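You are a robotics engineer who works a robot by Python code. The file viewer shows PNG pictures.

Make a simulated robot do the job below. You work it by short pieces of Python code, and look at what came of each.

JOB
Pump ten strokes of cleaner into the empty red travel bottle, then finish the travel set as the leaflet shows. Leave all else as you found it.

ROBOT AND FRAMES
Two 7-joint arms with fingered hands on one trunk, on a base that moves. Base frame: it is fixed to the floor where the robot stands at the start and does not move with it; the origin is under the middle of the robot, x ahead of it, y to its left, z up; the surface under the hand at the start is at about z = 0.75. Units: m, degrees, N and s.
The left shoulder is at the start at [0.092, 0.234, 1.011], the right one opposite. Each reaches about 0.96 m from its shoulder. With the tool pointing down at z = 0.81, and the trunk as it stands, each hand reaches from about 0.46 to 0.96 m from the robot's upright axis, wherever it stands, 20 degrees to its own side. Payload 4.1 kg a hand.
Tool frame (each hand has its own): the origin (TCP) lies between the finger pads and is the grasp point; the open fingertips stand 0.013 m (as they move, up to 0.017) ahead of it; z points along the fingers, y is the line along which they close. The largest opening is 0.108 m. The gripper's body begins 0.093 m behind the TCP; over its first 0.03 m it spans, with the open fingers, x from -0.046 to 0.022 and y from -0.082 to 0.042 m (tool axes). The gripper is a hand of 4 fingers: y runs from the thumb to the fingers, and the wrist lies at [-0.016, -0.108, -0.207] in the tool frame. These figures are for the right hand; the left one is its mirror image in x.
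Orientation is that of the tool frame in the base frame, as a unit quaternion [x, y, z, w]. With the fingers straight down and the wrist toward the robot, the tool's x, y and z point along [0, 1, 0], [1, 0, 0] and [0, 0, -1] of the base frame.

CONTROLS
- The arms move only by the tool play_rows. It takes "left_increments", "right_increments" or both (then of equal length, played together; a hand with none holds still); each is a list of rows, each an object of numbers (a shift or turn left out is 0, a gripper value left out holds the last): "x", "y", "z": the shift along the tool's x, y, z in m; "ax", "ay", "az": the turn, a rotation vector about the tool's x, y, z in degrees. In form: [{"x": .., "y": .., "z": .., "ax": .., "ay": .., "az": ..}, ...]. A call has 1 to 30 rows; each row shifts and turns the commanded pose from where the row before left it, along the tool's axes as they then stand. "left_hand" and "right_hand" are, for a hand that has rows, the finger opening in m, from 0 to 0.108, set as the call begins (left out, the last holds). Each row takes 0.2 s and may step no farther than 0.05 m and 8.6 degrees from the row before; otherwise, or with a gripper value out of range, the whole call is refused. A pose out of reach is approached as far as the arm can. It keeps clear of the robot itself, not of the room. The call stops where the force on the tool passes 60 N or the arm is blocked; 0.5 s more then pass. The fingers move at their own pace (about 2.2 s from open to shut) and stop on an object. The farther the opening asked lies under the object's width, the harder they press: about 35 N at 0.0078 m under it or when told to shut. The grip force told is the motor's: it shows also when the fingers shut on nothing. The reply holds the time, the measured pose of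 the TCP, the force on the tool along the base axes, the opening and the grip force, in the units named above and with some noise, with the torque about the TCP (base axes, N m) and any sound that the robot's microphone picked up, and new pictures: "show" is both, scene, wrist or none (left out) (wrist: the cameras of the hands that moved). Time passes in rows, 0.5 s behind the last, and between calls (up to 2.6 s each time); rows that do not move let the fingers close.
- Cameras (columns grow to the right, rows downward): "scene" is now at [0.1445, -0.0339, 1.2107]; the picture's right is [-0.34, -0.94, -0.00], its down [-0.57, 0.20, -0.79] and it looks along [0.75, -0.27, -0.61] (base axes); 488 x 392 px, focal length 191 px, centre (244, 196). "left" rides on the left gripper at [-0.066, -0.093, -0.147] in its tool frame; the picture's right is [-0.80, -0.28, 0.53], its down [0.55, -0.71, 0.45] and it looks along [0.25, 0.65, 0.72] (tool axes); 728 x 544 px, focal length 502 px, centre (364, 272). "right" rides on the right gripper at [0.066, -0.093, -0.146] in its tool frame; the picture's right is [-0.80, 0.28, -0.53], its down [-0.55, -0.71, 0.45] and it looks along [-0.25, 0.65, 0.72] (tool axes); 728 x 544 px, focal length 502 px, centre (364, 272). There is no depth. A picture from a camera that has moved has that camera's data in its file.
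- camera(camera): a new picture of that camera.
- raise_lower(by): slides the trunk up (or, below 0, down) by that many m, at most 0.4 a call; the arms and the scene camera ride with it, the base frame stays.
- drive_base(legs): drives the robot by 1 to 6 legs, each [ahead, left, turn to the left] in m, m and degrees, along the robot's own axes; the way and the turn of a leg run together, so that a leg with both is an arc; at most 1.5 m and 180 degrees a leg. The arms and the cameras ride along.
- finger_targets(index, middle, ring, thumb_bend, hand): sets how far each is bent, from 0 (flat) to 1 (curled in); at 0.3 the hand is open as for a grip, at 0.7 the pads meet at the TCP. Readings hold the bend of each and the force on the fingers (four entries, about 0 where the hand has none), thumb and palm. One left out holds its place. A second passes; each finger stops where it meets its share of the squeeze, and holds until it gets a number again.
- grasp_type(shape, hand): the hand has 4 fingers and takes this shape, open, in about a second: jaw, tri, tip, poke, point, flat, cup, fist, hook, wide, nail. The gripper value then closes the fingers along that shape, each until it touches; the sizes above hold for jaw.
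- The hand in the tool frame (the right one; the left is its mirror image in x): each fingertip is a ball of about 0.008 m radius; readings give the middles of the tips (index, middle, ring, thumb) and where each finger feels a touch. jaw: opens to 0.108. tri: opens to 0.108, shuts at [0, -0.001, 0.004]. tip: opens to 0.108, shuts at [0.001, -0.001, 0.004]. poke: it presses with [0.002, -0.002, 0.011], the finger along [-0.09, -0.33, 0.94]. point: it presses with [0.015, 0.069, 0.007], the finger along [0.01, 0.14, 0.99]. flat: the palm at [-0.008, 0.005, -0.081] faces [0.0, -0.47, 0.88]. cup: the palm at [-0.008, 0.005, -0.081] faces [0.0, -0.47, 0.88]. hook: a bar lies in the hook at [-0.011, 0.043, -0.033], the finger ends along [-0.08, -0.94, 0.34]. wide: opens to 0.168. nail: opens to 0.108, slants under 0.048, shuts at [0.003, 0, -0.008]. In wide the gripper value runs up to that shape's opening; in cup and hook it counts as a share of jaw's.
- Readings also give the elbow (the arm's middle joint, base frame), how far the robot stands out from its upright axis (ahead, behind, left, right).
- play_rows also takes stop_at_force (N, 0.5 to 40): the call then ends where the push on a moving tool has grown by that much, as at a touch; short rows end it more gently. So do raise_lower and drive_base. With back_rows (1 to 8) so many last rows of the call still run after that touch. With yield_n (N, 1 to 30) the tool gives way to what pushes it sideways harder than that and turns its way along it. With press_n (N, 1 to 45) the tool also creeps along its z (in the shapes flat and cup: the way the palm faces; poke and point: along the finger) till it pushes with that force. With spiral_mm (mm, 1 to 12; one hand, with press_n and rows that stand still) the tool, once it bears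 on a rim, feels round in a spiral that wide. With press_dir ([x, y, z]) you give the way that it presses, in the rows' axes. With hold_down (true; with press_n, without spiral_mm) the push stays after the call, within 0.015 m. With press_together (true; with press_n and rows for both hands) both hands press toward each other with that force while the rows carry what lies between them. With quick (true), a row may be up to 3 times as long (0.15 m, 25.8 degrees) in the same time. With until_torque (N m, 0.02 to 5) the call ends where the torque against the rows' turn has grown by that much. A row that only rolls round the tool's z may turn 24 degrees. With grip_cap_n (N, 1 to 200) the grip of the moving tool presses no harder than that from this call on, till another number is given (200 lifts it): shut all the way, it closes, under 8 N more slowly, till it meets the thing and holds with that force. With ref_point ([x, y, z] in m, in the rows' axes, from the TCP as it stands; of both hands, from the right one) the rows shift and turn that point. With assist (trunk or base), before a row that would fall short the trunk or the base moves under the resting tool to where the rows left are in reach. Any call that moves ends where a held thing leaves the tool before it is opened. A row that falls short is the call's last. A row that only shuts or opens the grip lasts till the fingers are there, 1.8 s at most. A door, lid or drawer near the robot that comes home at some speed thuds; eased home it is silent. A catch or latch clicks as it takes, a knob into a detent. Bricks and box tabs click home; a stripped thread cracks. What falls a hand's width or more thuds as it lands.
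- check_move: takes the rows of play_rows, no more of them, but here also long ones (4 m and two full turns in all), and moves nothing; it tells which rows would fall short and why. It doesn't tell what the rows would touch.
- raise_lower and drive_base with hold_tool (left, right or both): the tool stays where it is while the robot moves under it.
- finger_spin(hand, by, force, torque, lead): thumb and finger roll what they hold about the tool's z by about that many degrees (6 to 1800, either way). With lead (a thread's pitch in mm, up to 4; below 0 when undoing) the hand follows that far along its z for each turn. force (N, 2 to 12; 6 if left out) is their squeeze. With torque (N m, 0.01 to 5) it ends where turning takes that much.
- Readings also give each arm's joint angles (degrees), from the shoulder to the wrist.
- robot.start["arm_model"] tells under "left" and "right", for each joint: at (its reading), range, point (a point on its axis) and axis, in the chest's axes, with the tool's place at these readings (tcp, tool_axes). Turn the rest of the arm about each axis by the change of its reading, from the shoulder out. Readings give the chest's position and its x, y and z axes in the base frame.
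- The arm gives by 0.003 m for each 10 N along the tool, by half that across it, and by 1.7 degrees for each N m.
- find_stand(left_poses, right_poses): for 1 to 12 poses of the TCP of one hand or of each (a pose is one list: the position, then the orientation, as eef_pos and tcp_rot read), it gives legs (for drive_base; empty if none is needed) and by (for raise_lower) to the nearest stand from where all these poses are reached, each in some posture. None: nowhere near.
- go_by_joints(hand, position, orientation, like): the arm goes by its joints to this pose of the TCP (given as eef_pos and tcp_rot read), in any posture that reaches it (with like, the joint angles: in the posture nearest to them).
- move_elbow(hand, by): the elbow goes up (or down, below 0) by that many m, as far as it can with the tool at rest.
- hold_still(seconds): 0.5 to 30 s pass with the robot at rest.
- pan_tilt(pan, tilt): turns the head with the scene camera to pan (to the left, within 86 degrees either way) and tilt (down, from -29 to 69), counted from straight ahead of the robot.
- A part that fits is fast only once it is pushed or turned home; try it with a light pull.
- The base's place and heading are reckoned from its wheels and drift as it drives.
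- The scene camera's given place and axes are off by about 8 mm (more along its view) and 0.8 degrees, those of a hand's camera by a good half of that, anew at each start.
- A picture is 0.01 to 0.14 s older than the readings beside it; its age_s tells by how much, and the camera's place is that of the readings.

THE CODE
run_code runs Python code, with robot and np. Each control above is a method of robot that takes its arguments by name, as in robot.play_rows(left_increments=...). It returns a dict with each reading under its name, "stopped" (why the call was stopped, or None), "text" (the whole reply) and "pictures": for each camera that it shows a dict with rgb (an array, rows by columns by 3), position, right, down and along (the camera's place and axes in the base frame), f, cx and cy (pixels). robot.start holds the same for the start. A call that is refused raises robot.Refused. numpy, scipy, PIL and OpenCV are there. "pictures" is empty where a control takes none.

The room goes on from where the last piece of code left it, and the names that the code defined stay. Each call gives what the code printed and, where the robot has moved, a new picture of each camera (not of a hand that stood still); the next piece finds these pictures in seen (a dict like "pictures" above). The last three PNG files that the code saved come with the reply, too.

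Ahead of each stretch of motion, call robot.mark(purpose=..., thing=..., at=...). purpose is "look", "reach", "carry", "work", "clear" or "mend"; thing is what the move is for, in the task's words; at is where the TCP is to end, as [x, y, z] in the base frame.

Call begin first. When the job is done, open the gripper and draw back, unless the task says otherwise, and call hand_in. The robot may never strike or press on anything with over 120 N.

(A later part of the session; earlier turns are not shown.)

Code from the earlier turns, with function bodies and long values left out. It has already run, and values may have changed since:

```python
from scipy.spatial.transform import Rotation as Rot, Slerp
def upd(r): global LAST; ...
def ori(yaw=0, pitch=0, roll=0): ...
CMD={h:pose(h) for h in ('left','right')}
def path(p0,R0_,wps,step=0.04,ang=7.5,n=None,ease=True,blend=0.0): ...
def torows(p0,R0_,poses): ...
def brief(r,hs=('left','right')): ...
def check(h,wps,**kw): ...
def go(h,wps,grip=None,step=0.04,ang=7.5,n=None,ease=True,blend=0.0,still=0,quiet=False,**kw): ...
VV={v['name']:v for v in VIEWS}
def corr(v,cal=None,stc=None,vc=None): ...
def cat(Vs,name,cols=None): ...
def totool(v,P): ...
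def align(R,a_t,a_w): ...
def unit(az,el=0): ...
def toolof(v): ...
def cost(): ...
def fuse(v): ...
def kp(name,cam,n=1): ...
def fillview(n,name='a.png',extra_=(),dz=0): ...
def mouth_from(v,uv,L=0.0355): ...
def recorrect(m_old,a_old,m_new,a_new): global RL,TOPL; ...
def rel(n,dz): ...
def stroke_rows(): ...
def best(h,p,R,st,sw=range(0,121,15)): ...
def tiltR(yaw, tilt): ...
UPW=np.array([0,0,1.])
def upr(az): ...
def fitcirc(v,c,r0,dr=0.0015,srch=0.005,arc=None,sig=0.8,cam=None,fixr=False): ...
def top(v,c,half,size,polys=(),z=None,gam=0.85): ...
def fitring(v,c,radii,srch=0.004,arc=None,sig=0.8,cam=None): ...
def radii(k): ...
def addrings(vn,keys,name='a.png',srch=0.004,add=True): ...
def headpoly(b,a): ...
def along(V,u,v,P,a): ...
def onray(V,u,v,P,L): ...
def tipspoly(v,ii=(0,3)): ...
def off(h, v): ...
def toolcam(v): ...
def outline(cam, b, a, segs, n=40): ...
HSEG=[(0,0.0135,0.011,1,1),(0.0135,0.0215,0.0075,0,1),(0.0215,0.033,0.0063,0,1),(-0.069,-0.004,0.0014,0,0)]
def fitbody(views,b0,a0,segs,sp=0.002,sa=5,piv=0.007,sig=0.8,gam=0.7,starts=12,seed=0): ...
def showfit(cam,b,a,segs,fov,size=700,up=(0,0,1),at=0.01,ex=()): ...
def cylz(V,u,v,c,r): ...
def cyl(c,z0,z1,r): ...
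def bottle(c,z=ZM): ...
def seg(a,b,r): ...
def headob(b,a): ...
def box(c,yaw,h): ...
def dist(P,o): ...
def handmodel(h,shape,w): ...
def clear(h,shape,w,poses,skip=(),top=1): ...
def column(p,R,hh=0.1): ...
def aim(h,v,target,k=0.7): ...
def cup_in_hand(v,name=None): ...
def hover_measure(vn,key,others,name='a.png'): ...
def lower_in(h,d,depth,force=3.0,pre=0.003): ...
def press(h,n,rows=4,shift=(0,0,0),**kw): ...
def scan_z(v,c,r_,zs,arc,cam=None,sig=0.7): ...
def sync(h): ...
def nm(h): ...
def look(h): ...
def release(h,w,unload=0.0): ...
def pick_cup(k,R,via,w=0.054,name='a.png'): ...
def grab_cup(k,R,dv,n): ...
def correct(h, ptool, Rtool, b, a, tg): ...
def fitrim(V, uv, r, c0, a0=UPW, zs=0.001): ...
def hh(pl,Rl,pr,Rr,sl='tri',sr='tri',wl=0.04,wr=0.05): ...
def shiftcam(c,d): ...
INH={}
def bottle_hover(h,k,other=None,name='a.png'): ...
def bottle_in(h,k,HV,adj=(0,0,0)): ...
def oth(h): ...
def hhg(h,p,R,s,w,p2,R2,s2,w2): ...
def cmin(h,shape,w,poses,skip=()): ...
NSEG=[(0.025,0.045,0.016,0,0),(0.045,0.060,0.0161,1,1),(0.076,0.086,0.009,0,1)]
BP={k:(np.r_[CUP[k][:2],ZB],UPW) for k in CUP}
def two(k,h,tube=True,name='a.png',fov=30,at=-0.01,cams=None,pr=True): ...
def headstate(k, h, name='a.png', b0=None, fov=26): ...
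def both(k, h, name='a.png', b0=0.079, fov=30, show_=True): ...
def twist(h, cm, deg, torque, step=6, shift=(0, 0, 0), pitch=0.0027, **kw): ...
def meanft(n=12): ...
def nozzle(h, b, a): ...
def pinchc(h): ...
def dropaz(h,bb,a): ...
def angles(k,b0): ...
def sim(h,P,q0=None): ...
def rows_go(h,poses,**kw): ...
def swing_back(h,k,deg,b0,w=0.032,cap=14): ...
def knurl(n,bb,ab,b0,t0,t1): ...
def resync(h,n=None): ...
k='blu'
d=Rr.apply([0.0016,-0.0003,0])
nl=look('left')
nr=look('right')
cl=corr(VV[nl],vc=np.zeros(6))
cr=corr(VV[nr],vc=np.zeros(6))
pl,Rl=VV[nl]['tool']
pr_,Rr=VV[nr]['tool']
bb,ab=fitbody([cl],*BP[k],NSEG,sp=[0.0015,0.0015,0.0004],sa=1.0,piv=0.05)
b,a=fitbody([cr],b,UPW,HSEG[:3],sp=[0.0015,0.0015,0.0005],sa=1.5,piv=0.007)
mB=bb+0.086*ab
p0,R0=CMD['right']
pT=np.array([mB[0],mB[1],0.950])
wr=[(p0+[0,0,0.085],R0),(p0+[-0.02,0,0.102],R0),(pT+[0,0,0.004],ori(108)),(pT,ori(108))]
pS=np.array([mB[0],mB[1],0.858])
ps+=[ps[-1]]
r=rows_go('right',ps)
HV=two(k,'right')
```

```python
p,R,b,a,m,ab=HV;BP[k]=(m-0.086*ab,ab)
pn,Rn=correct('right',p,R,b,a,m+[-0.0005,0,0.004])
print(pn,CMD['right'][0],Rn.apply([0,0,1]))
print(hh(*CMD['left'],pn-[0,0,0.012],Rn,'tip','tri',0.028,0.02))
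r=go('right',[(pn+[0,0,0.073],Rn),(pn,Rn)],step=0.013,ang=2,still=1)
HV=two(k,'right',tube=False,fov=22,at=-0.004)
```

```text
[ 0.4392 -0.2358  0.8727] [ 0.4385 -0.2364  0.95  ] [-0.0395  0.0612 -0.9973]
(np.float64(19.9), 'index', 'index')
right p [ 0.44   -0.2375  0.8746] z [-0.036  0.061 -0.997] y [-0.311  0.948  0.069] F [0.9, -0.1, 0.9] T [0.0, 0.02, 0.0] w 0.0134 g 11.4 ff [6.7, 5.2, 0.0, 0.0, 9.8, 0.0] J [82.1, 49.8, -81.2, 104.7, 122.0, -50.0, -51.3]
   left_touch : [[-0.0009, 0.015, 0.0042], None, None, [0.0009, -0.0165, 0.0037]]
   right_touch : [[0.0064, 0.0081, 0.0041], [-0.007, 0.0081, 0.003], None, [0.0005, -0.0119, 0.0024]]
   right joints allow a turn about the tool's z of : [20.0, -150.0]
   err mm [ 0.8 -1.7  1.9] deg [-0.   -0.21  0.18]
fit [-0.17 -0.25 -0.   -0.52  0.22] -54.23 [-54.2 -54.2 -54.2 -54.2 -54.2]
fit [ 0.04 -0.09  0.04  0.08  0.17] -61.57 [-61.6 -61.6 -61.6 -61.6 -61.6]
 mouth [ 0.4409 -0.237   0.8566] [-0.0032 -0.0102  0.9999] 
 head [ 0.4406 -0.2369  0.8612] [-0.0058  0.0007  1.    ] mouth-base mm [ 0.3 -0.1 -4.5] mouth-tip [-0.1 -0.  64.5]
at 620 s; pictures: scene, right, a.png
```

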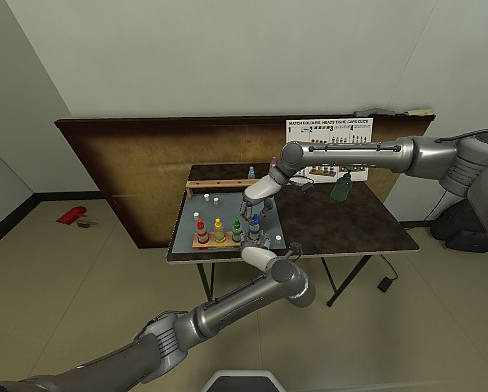

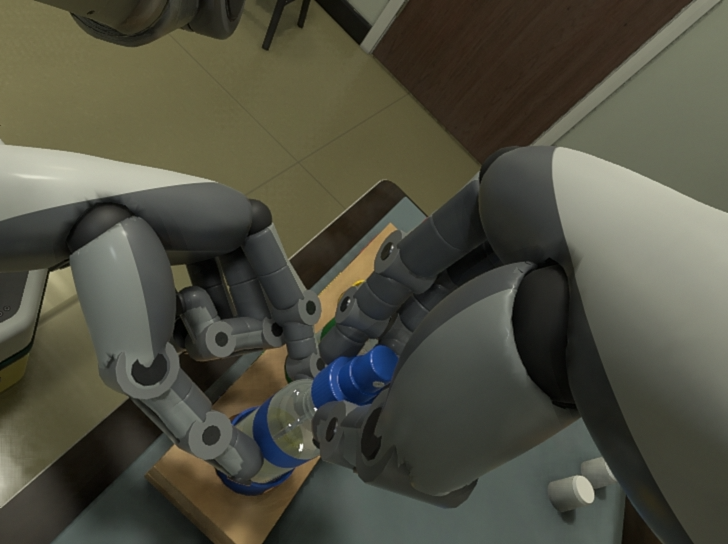

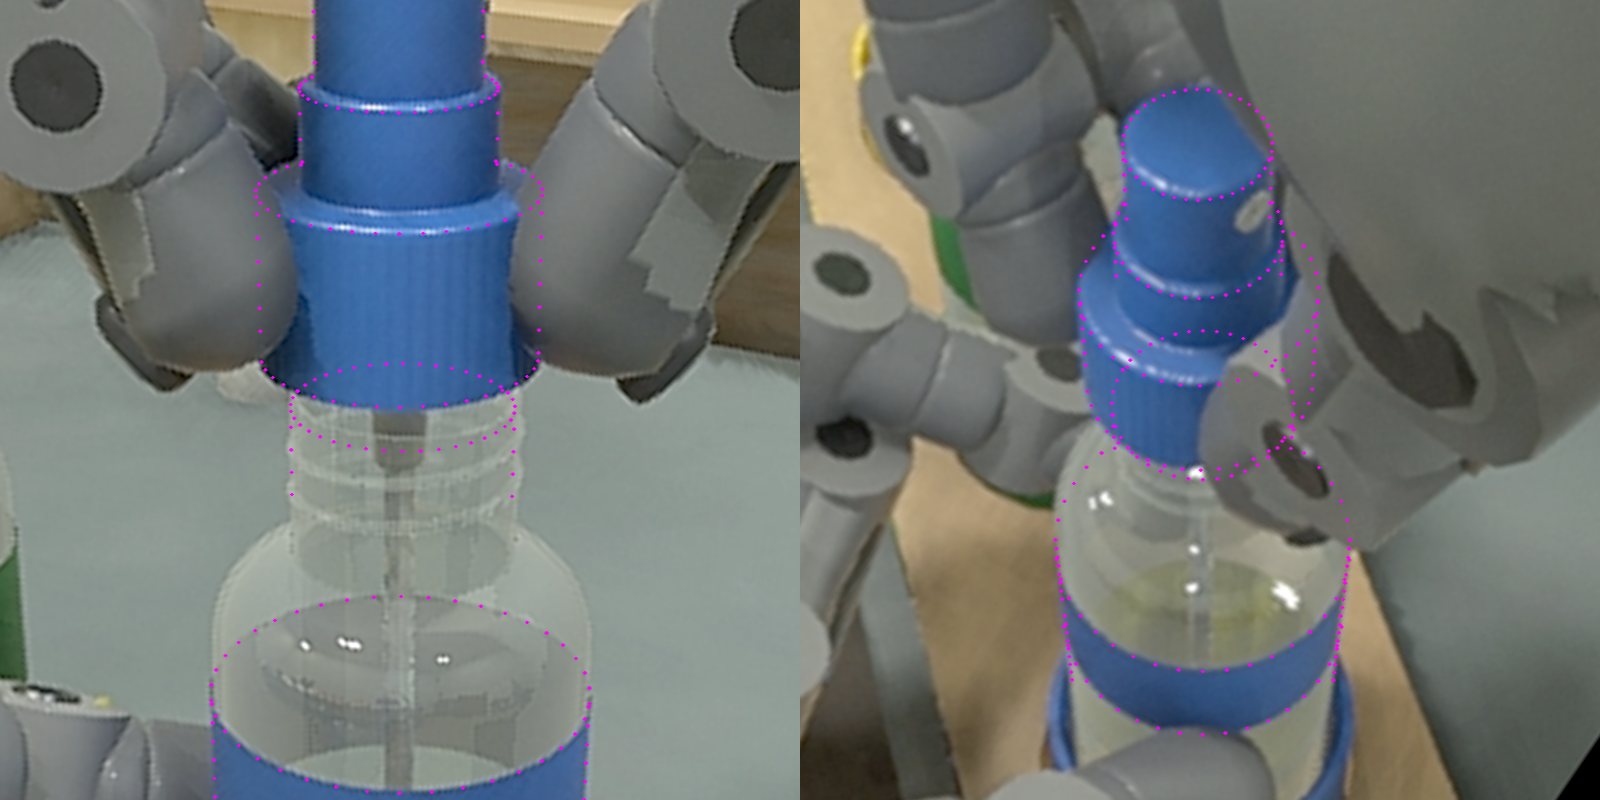

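```python
p0,R0=CMD['right']
r=go('right',[(p0+[0.0002,-0.0003,-0.003],R0),(p0+[0.0002,-0.0003,-0.0135],R0)],step=0.0025,ease=False,stop_at_force=2.5)
HV=two(k,'right',tube=False,fov=22,at=-0.004)
```

```text
STOPPED: stopped in row 4 (right hand): the force on the tool changed by as much as was asked; the commanded pose now lies on the row's line, as far along as the tool got
right p [ 0.4404 -0.2369  0.8691] z [-0.036  0.061 -0.997] y [-0.311  0.948  0.069] F [-0.7, 0.0, 0.7] T [-0.01, -0.01, -0.02] w 0.0146 g 12.0 ff [6.9, 5.5, 0.0, 0.0, 10.0, 0.0] J [81.6, 49.6, -81.2, 104.5, 121.5, -50.0, -51.4]
   left_touch : [[-0.0012, 0.0139, 0.0048], None, None, [0.0003, -0.0154, 0.0028]]
   right_touch : [[0.0072, 0.0081, 0.0031], [-0.0067, 0.0068, 0.0026], None, [0.0, -0.0118, 0.0032]]
   right joints allow a turn about the tool's z of : [20.0, -150.0]
   stopped in row 4 (right hand) : the force on the tool changed by as much as was asked; the commanded pose now lies on the row's line, as far along as the tool got
   err mm [ 1.  -0.8  9.9] deg [-0.   -0.21  0.18]
fit [-0.56 -0.5  -0.17 -0.94  0.38] -52.13 [-52.1 -52.1 -52.1 -52.1 -52.1]
fit [-0.38 -0.46  1.4  -0.67  0.06] -62.14 [-62.1 -62.1 -62.1 -62.1 -62.1]
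 mouth [ 0.4405 -0.2374  0.8565] [-0.0066 -0.0172  0.9998] 
 head [ 0.4402 -0.2377  0.8576] [-0.0084 -0.0107  0.9999] mouth-base mm [ 0.2  0.3 -1.2] mouth-tip [-0.3 -0.5 67.8]
at 626 s; pictures: scene, right, a.png
```

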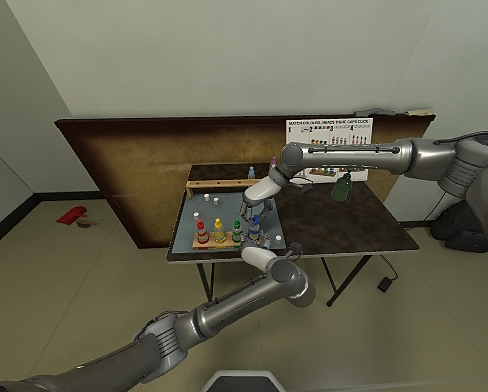

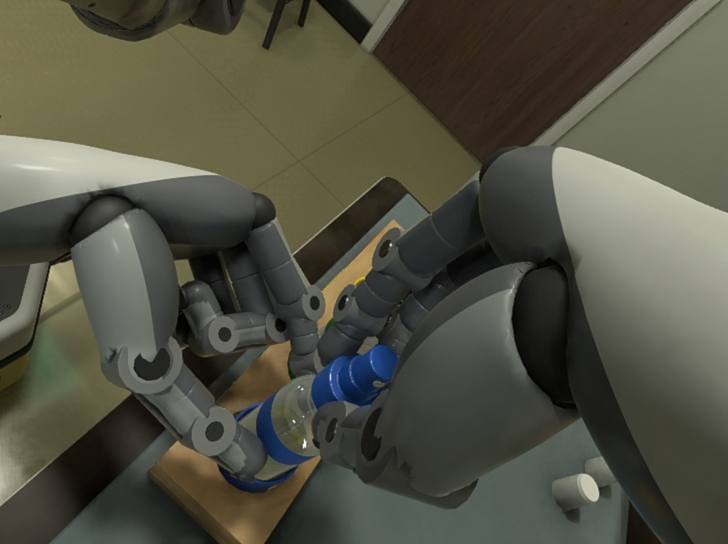

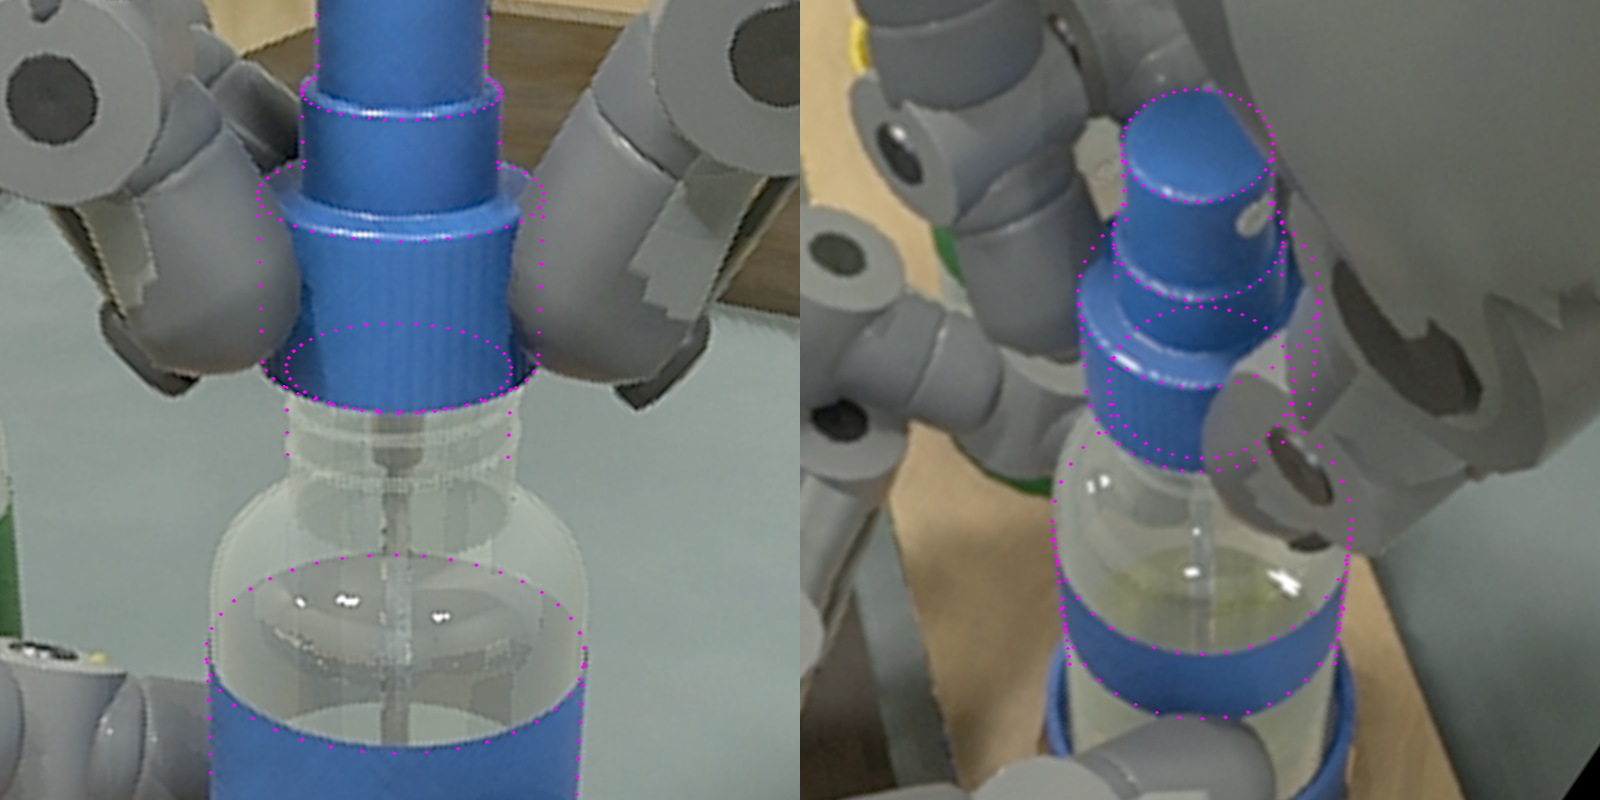

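```python
p0,R0=CMD['right']
r=go('right',[(p0+[0.0002,0.0003,-0.0005],R0),(p0+[0.0002,0.0003,-0.0095],R0)],step=0.002,ease=False,stop_at_force=3)
HV=two(k,'right',tube=False,fov=22,at=-0.004)
```

```text
STOPPED: stopped in row 3 (right hand): the force on the tool changed by as much as was asked; the commanded pose now lies on the row's line, as far along as the tool got
right p [ 0.4394 -0.237   0.8693] z [-0.036  0.061 -0.997] y [-0.311  0.948  0.069] F [-0.6, 0.4, 1.2] T [-0.01, 0.0, 0.02] w 0.0146 g 11.8 ff [5.9, 6.0, 0.0, 0.0, 10.2, 0.0] J [81.5, 49.6, -81.1, 104.5, 121.4, -50.0, -51.4]
   left_touch : [[-0.0004, 0.0146, 0.0036], None, None, [0.0006, -0.0154, 0.0032]]
   right_touch : [[0.0082, 0.0082, 0.0034], [-0.0073, 0.0074, 0.0034], None, [0.0004, -0.0116, 0.0028]]
   right joints allow a turn about the tool's z of : [20.0, -150.0]
   stopped in row 3 (right hand) : the force on the tool changed by as much as was asked; the commanded pose now lies on the row's line, as far along as the tool got
   err mm [-1.2 -0.4  9.7] deg [-0. -0.  0.]
fit [-0.32 -0.42  0.32 -0.4  -0.85] -50.85 [-50.8 -50.8 -50.8 -50.8 -50.8]
fit [ 0.01 -0.04 -0.51 -1.19  1.88] -61.82 [-61.8 -61.8 -61.8 -61.8 -61.8]
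 mouth [ 0.4411 -0.2372  0.8569] [ 0.0156 -0.0099  0.9998] 
 head [ 0.4403 -0.2375  0.8571] [-0.0432 -0.0277  0.9987] mouth-base mm [ 0.8  0.4 -0.1] mouth-tip [-2.2 -1.6 68.8]
at 633 s; pictures: scene, a.png
```

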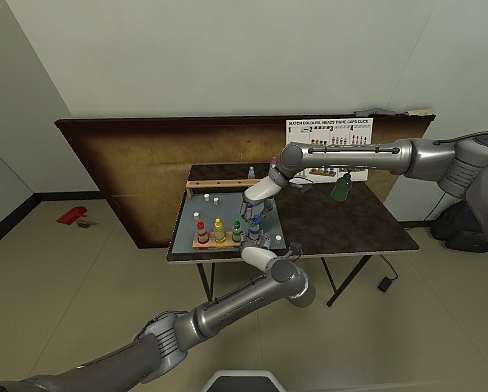

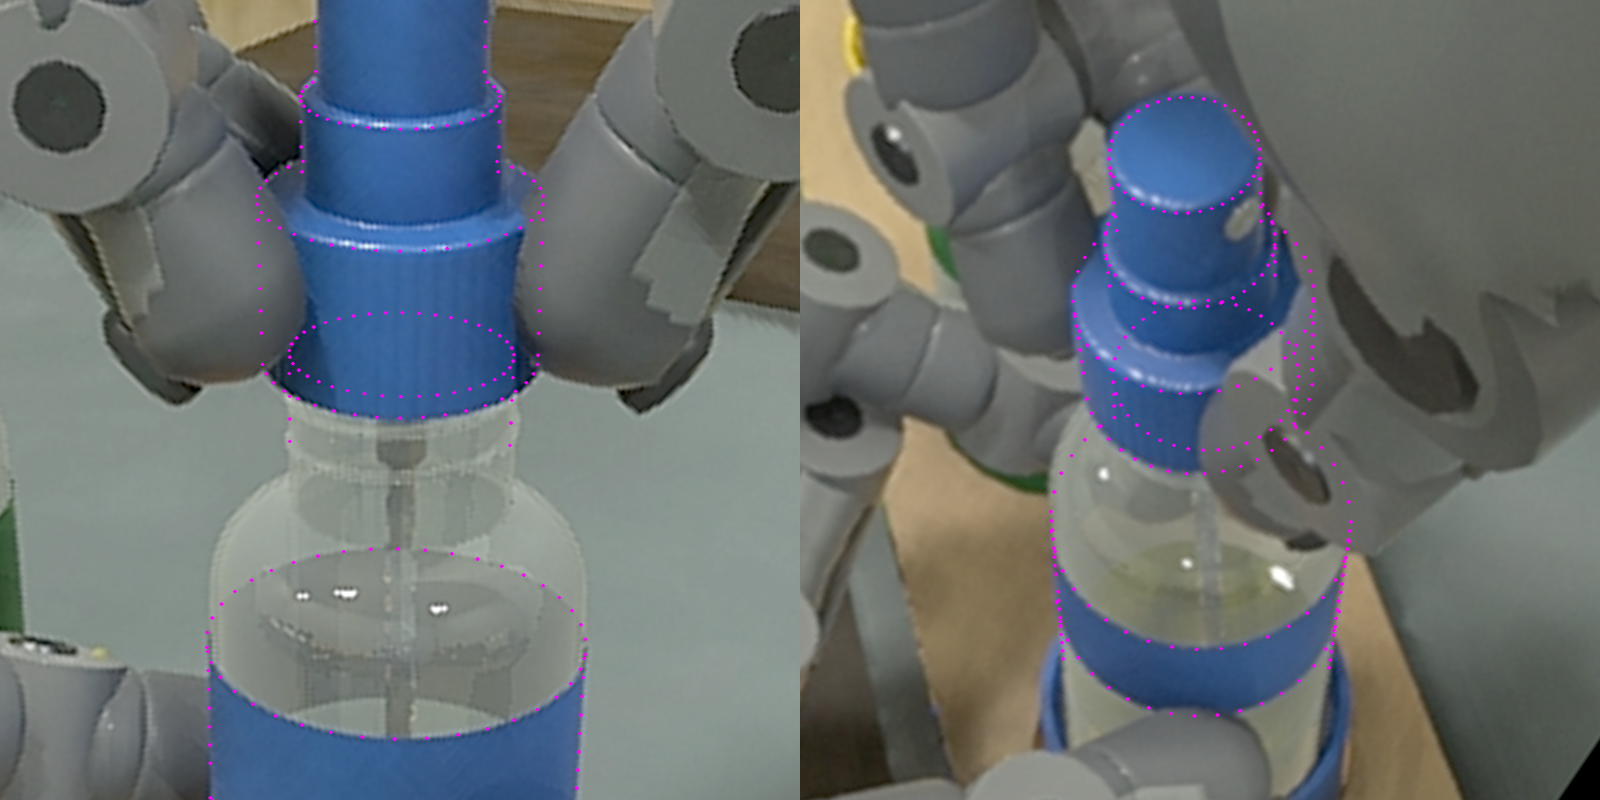

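```python
p0,R0=CMD['right']
r=go('right',[(p0+[0.0011,0.0003,0.0006],R0)],n=1,quiet=True)
p0,R0=CMD['right']
r=go('right',[(p0+[0,0,-0.009],R0)],step=0.002,ease=False,stop_at_force=3)
HV=two(k,'right',tube=False,fov=22,at=-0.004)
```

```text
STOPPED: stopped in row 5 (right hand): the force on the tool changed by as much as was asked; the commanded pose now lies on the row's line, as far along as the tool got
right p [ 0.4411 -0.2355  0.8626] z [-0.036  0.061 -0.997] y [-0.311  0.948  0.069] F [-0.7, -0.3, 0.5] T [0.01, -0.02, 0.02] w 0.0142 g 11.6 ff [6.8, 6.0, 0.0, 0.0, 10.0, 0.0] J [80.8, 49.1, -81.1, 104.0, 120.9, -49.9, -51.7]
   left_touch : [[-0.0005, 0.014, 0.0052], None, None, [0.0009, -0.0159, 0.0028]]
   right_touch : [[0.0076, 0.0071, 0.0032], [-0.0064, 0.0074, 0.0026], None, [0.0001, -0.012, 0.0024]]
   right joints allow a turn about the tool's z of : [20.0, -150.0]
   stopped in row 5 (right hand) : the force on the tool changed by as much as was asked; the commanded pose now lies on the row's line, as far along as the tool got
   err mm [0.6 1.2 1.7] deg [-0. -0.  0.]
fit [ 0.03  0.28 -0.24  0.47 -0.02] -50.97 [-51. -51. -51. -51. -51.]
fit [-0.02  0.12 -0.13  1.43 -2.31] -56.5 [-56.5 -56.5 -56.5 -56.5 -56.5]
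 mouth [ 0.4412 -0.2362  0.8564] [0.0028 0.0066 1.    ] 
 head [ 0.4417 -0.2364  0.85  ] [-0.0003 -0.0076  1.    ] mouth-base mm [-0.5  0.1  6.4] mouth-tip [-0.6 -0.4 75.4]
at 641 s; pictures: scene, right, a.png
```

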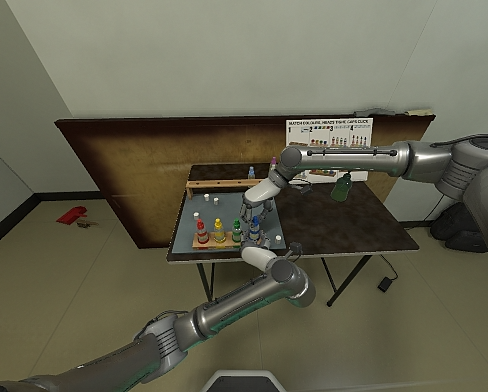

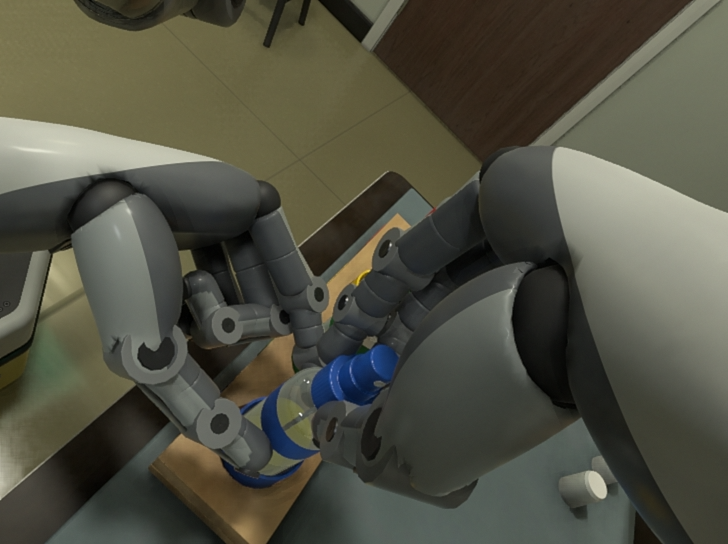

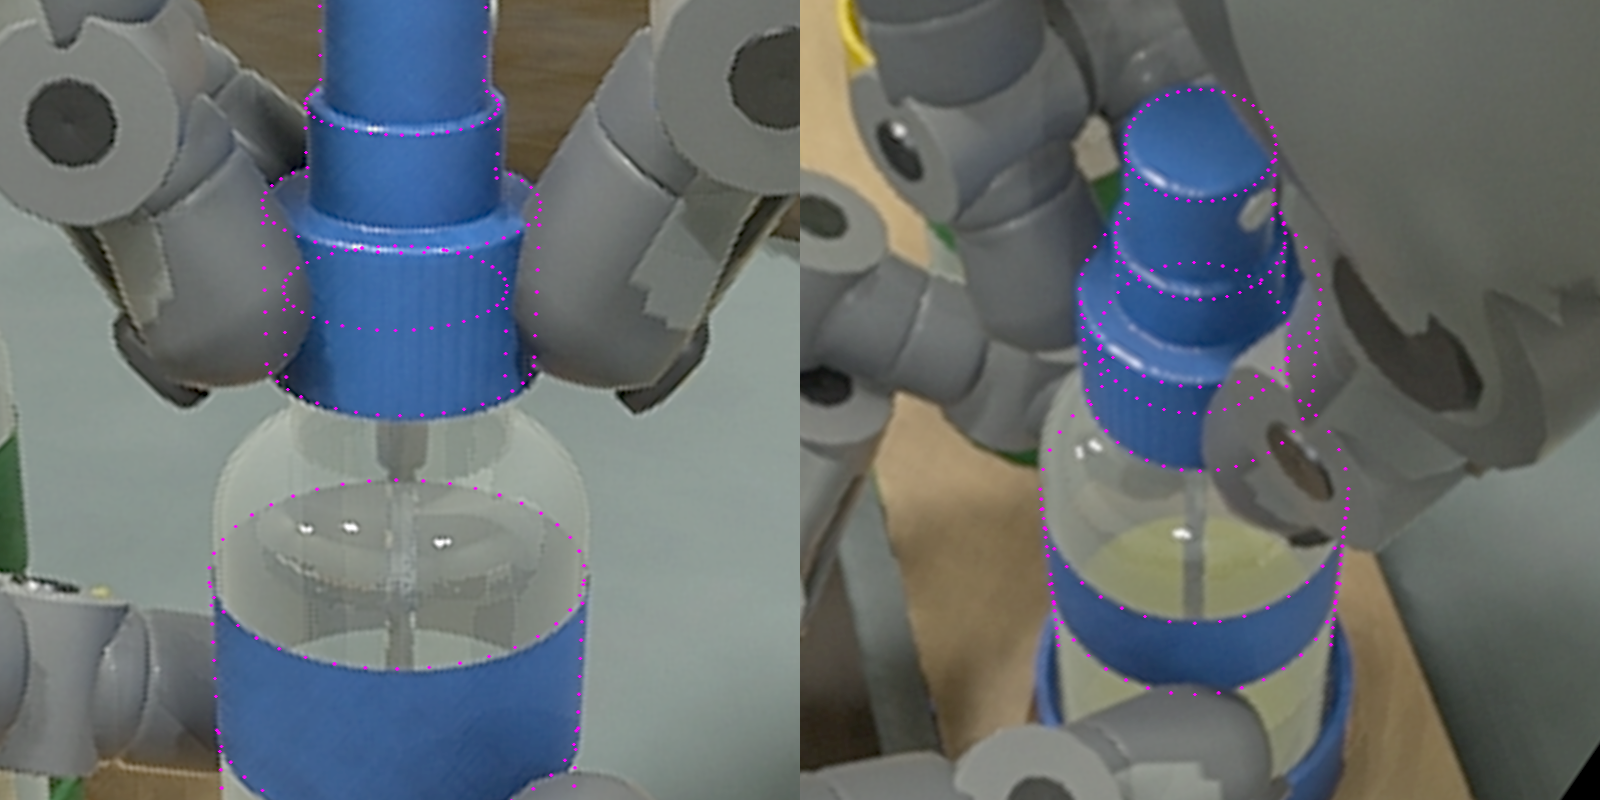

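```python
p,R,b,a,m,ab=HV;BP[k]=(m-0.086*ab,ab)
cm=R.inv().apply(b+0.00675*a-p);print(cm)
Rz=Rot.from_euler('z',-146,degrees=True);c=CMD['right'][0]+CMD['right'][1].apply(cm)
print([hh(*CMD['left'],c-(Rot.from_euler('z',-d,degrees=True)*CMD['right'][1]).apply(cm),Rot.from_euler('z',-d,degrees=True)*CMD['right'][1],'tip','tri',0.028,0.02)[0] for d in(0,40,80,120,146)])
robot.mark(purpose='work',thing='blue head',at=[float(x) for x in CMD['right'][0]-[0,0,0.004]])
r=twist('right',cm,148,0.12,step=8.4,shift=(0,0,-0.0004))
b,a=headstate(k,'left',b0=0.0784)
```

```text
[-0.0006 -0.0006  0.0059]
[np.float64(22.2), np.float64(26.3), np.float64(24.5), np.float64(26.0), np.float64(23.0)]
left p [ 0.435  -0.2341  0.8127] z [ 0.937 -0.064 -0.343] y [ 0.067  0.998 -0.002] F [0.8, 1.2, 0.9] T [-0.04, 0.03, -0.03] w 0.0248 g 12.2 ff [12.8, 0.0, 0.0, 0.0, 11.0, 0.0] J [25.0, -1.4, -56.5, 106.7, 118.6, 113.0, -36.8]
right p [ 0.4418 -0.2346  0.86  ] z [ 0.068 -0.028 -0.997] y [ 0.765 -0.64   0.07 ] F [-2.8, -1.5, 5.0] T [-0.04, 0.01, 0.02] w 0.015 g 12.3 ff [5.7, 6.1, 0.1, 0.0, 10.5, 0.0] J [80.3, 30.9, -88.5, 121.2, 52.8, -111.8, 145.7]
   left_touch : [[0.0005, 0.0152, 0.0041], None, None, [0.0006, -0.0154, 0.003]]
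   right_touch : [[0.0076, 0.0073, 0.0026], [-0.007, 0.0076, 0.0023], None, [-0.0001, -0.012, 0.0033]]
   right joints allow a turn about the tool's z of : [30.0, -120.0]
 turned 148.1 []
fit [-0.61  1.28  0.37  1.12 -0.64] -35.56 [-35.6 -35.6 -35.6 -35.6 -35.6]
fit [-0.12 -0.47  0.07 -0.03 -0.27] -30.71 [-30.7 -30.7 -30.7 -30.7 -30.7]
 collar above the foot mm 78.45 off [-0.2 -0.5  0. ] tilt 0.3 b [ 0.4408 -0.2349  0.8492]
at 650 s; pictures: scene, right, a.png
```

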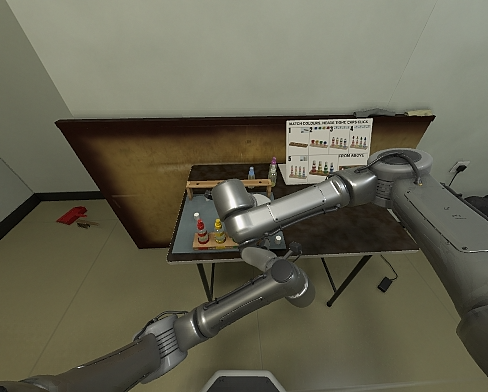

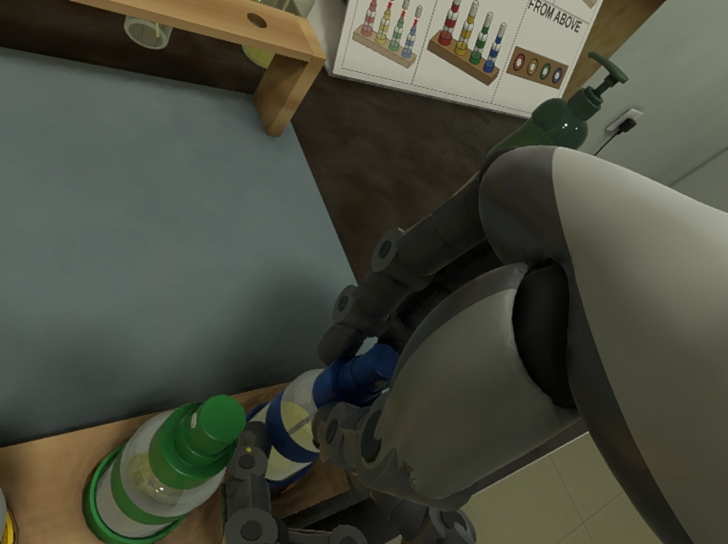

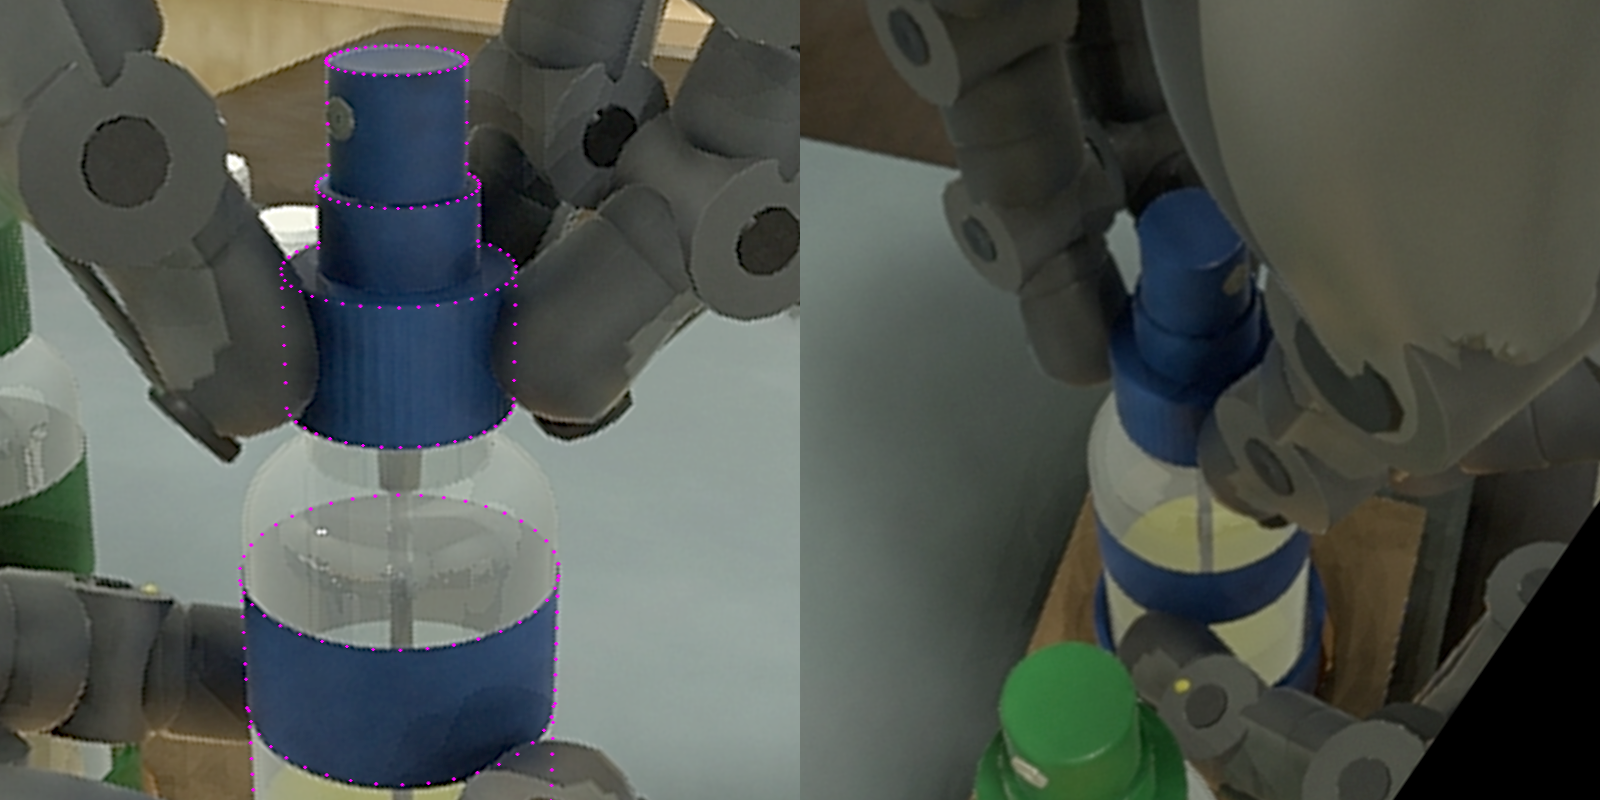

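```python
def yawof(R): y=R.apply([0,1,0]);return np.degrees(np.arctan2(y[1],y[0]))
def swing2(h,k,yaw1,b0,w=0.032,cap=14,dp=(0,0,0),tol=0.0011):
    p0,R0_=CMD[h];release(h,w,0.0);y0=yawof(R0_);p1=p0+np.array(dp);R1=ori(y0+6)
    deg=yaw1-y0-6;n=int(np.ceil(deg/16));f=np.r_[0.8,np.ones(n-2),0.5];f=f/f.sum()
    rows=torows(p0,R0_,[(p1,R1)])+[dict(az=float(-deg*x)) for x in f]
    r=upd(robot.play_rows(**{h+'_increments':rows}));CMD[h]=(p1,ori(yaw1))
    if r.get('stopped'):print('STOPPED',r['stopped']);sync(h);return None
    X=both(k,oth(h),b0=b0,show_=False);e=X[2]-np.array([0.0,0,0.0045]);d=X[4].apply(e)
    if np.abs(e).max()>0.006: print('far off',e);return None
    if np.abs(e).max()>tol: go(h,[(CMD[h][0]+d*0.85,CMD[h][1])],n=1,still=0,quiet=True)
    r=upd(robot.play_rows(**{h+'_increments':[dict(x=0.)],h+'_hand':0.0},grip_cap_n=cap))
    X=both(k,oth(h),b0=b0,show_=False);return X
print(yawof(CMD['right'][1]))
X=swing2('right',k,108,0.0784,dp=(0,-0.0005,0))
print(X[2])
r=twist('right',X[2]*np.array([0.5,0.5,1]),150,0.12,step=8.4)
b,a=headstate(k,'left',b0=0.0773)
```

```text
-39.84069937280619
fit [-0.   -2.83 -0.21 -1.61  0.19] -64.8 [-64.8 -64.8 -64.8 -64.8 -64.8]
fit [-0.    0.04  0.15  0.23  0.03] -33.68 [-33.7 -33.7 -33.7 -33.7 -33.7]
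 foot [ 0.4401 -0.2376  0.7705] axis [ 0.0097 -0.0027  0.9999] collar [ 0.4408 -0.2378  0.8489] 
 collar middle in the screwing tool mm [ 1.8 -0.9  4.5] bottle in the holding tool [ 0.3 -1.5  6. ]
fit [-0.3   0.43  0.35 -0.03  1.55] -62.0 [-62. -62. -62. -62. -62.]
fit [-0.22  0.45 -0.04  0.02  0.11] -30.24 [-30.2 -30.2 -30.2 -30.2 -30.2]
 foot [ 0.4414 -0.2373  0.7709] axis [-0.0173 -0.0006  0.9999] collar [ 0.44   -0.2373  0.8493] 
 collar middle in the screwing tool mm [0.9 0.8 3.8] bottle in the holding tool [ 0.1 -1.1  6.1]
[0.0009 0.0008 0.0038]
left p [ 0.4346 -0.2341  0.8127] z [ 0.937 -0.064 -0.344] y [ 0.067  0.998 -0.002] F [-0.5, 1.0, -0.9] T [-0.03, 0.03, -0.02] w 0.0243 g 12.3 ff [12.7, 0.0, 0.0, 0.0, 11.2, 0.0] J [25.0, -1.4, -56.6, 107.0, 118.6, 113.2, -37.0]
right p [ 0.4383 -0.2364  0.8578] z [ 0.007  0.005 -1.   ] y [ 0.741 -0.672  0.001] F [0.3, -3.0, 0.1] T [-0.02, -0.03, 0.0] w 0.0137 g 14.1 ff [8.0, 5.6, 0.1, 0.0, 11.3, 0.0] J [94.0, 32.3, -100.6, 121.6, 64.8, -96.2, 153.5]
   left_touch : [[-0.0003, 0.0139, 0.004], None, None, [0.0011, -0.0157, 0.0025]]
   right_touch : [[0.0073, 0.01, 0.0034], [-0.0049, 0.0084, 0.0041], None, [0.001, -0.0116, 0.002]]
   right joints allow a turn about the tool's z of : [30.0, -360.0]
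 turned 150.2 []
fit [ 0.11  1.63  0.88  0.65 -1.06] -31.62 [-31.6 -31.6 -31.6 -31.6 -31.6]
fit [-0.49 -0.08  0.2   0.45  0.24] -29.24 [-29.2 -29.2 -29.2 -29.2 -29.2]
 collar above the foot mm 77.5 off [-0.5 -0.1  0. ] tilt 0.5 b [ 0.4402 -0.2356  0.8493]
at 681 s; pictures: scene, right, a.png
```

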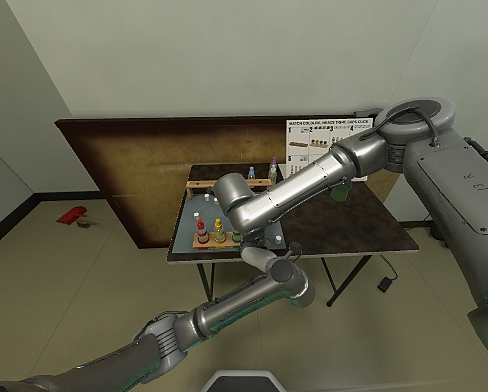

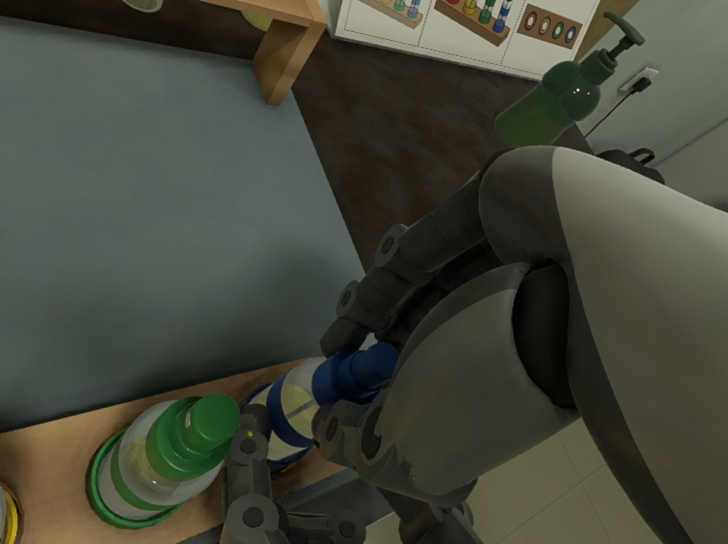

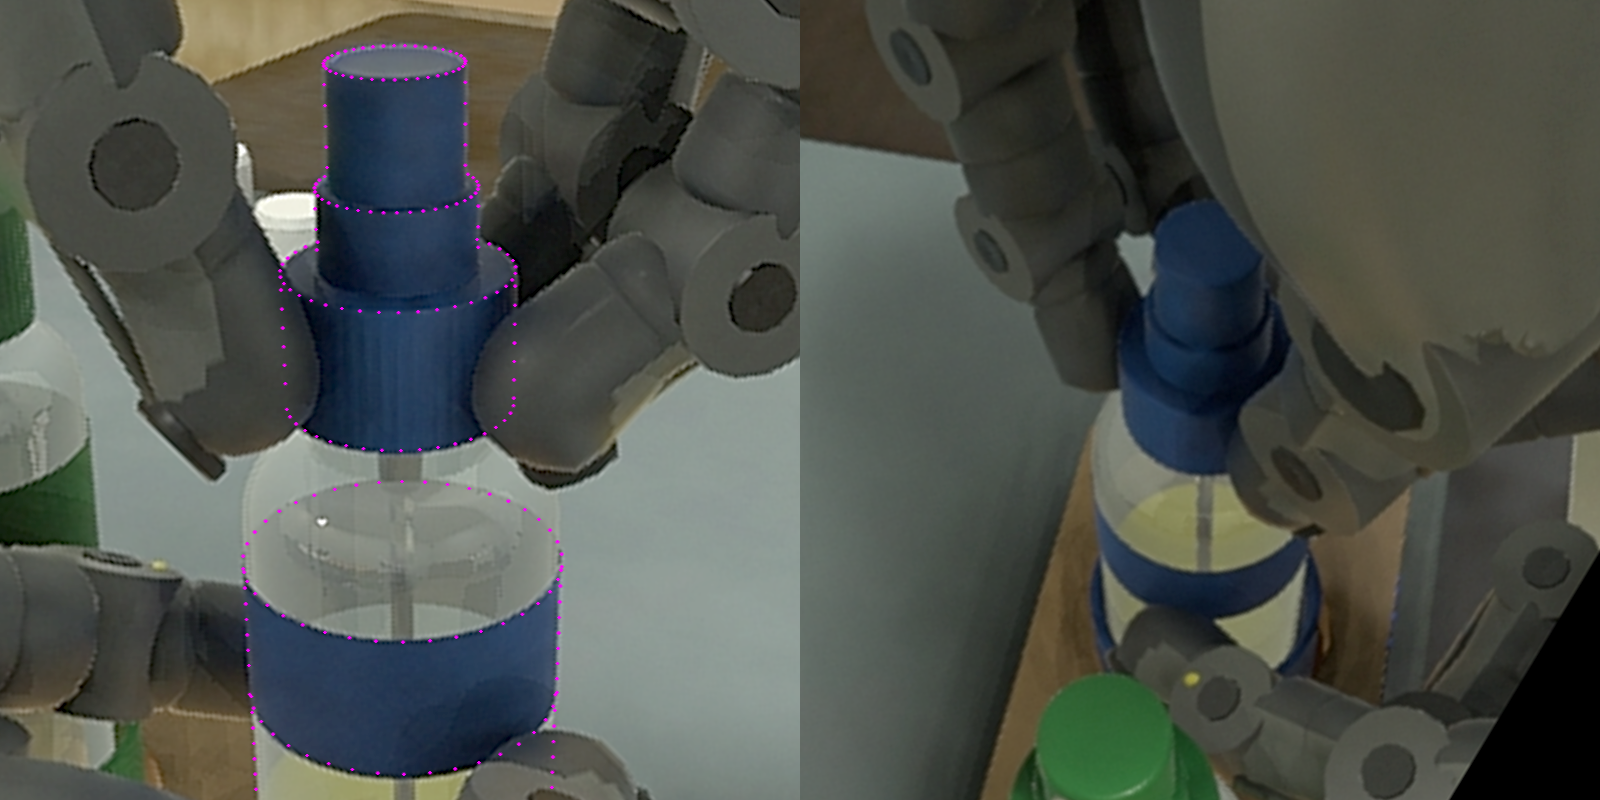

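```python
X=swing2('right',k,108,0.0773,dp=(0.0007,0,0.0003))
print(X[2])
r=twist('right',X[2]*np.array([0.3,0.3,1]),150,0.12,step=8.4)
b,a=headstate(k,'left',b0=0.0762)
```

```text
fit [-0.14 -2.18 -1.47 -0.94 -0.06] -54.7 [-54.7 -54.7 -54.7 -54.7 -54.7]
fit [ 0.07 -1.17 -0.17  0.11  0.33] -31.66 [-31.7 -31.7 -31.7 -31.7 -31.7]
 foot [ 0.4404 -0.2373  0.7703] axis [ 0.0016 -0.0076  1.    ] collar [ 0.4406 -0.2379  0.8476] 
 collar middle in the screwing tool mm [-0.8 -0.6  3.3] bottle in the holding tool [ 0.6 -1.   7. ]
fit [-1.21  0.14  0.81 -0.97  1.92] -55.38 [-55.4 -55.4 -55.4 -55.4 -55.4]
fit [-0.11  1.41  0.12  0.71 -0.06] -32.06 [-32.1 -32.1 -32.1 -32.1 -32.1]
 foot [ 0.4413 -0.2364  0.7712] axis [-0.0335 -0.0211  0.9992] collar [ 0.4387 -0.238   0.8484] 
 collar middle in the screwing tool mm [1.1 0.5 4.3] bottle in the holding tool [-0.  -0.7  6.2]
[0.0011 0.0005 0.0043]
left p [ 0.435  -0.2346  0.8136] z [ 0.937 -0.064 -0.344] y [ 0.067  0.998 -0.002] F [0.5, 0.4, 0.7] T [0.0, 0.01, -0.02] w 0.0252 g 12.5 ff [11.8, 0.0, 0.1, 0.0, 11.4, 0.0] J [24.9, -1.4, -56.6, 106.8, 118.6, 113.1, -36.8]
right p [ 0.4393 -0.2367  0.8581] z [ 0.003 -0.001 -1.   ] y [ 0.744 -0.668  0.003] F [0.2, 0.3, 0.4] T [0.02, 0.03, -0.01] w 0.0141 g 14.0 ff [8.4, 5.9, 0.1, 0.0, 11.3, 0.0] J [99.7, 31.2, -106.5, 121.4, 67.5, -90.0, 155.4]
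   left_touch : [[-0.0007, 0.0144, 0.0043], None, None, [0.0013, -0.0163, 0.0037]]
   right_touch : [[0.0069, 0.0099, 0.0043], [-0.0056, 0.0074, 0.0037], None, [0.0017, -0.0104, 0.0037]]
   right joints allow a turn about the tool's z of : [30.0, -360.0]
 turned 149.9 []
fit [ 0.84  0.87  0.7   2.27 -2.69] -31.39 [-31.4 -31.4 -31.4 -30.9 -30.9]
fit [ 0.07 -0.48 -0.37 -0.21 -0.95] -30.13 [-30.1 -30.1 -30.1 -30.1 -30.1]
 collar above the foot mm 75.83 off [-0.  -0.4  0. ] tilt 1.0 b [ 0.4409 -0.2367  0.8477]
at 709 s; pictures: scene, a.png
```

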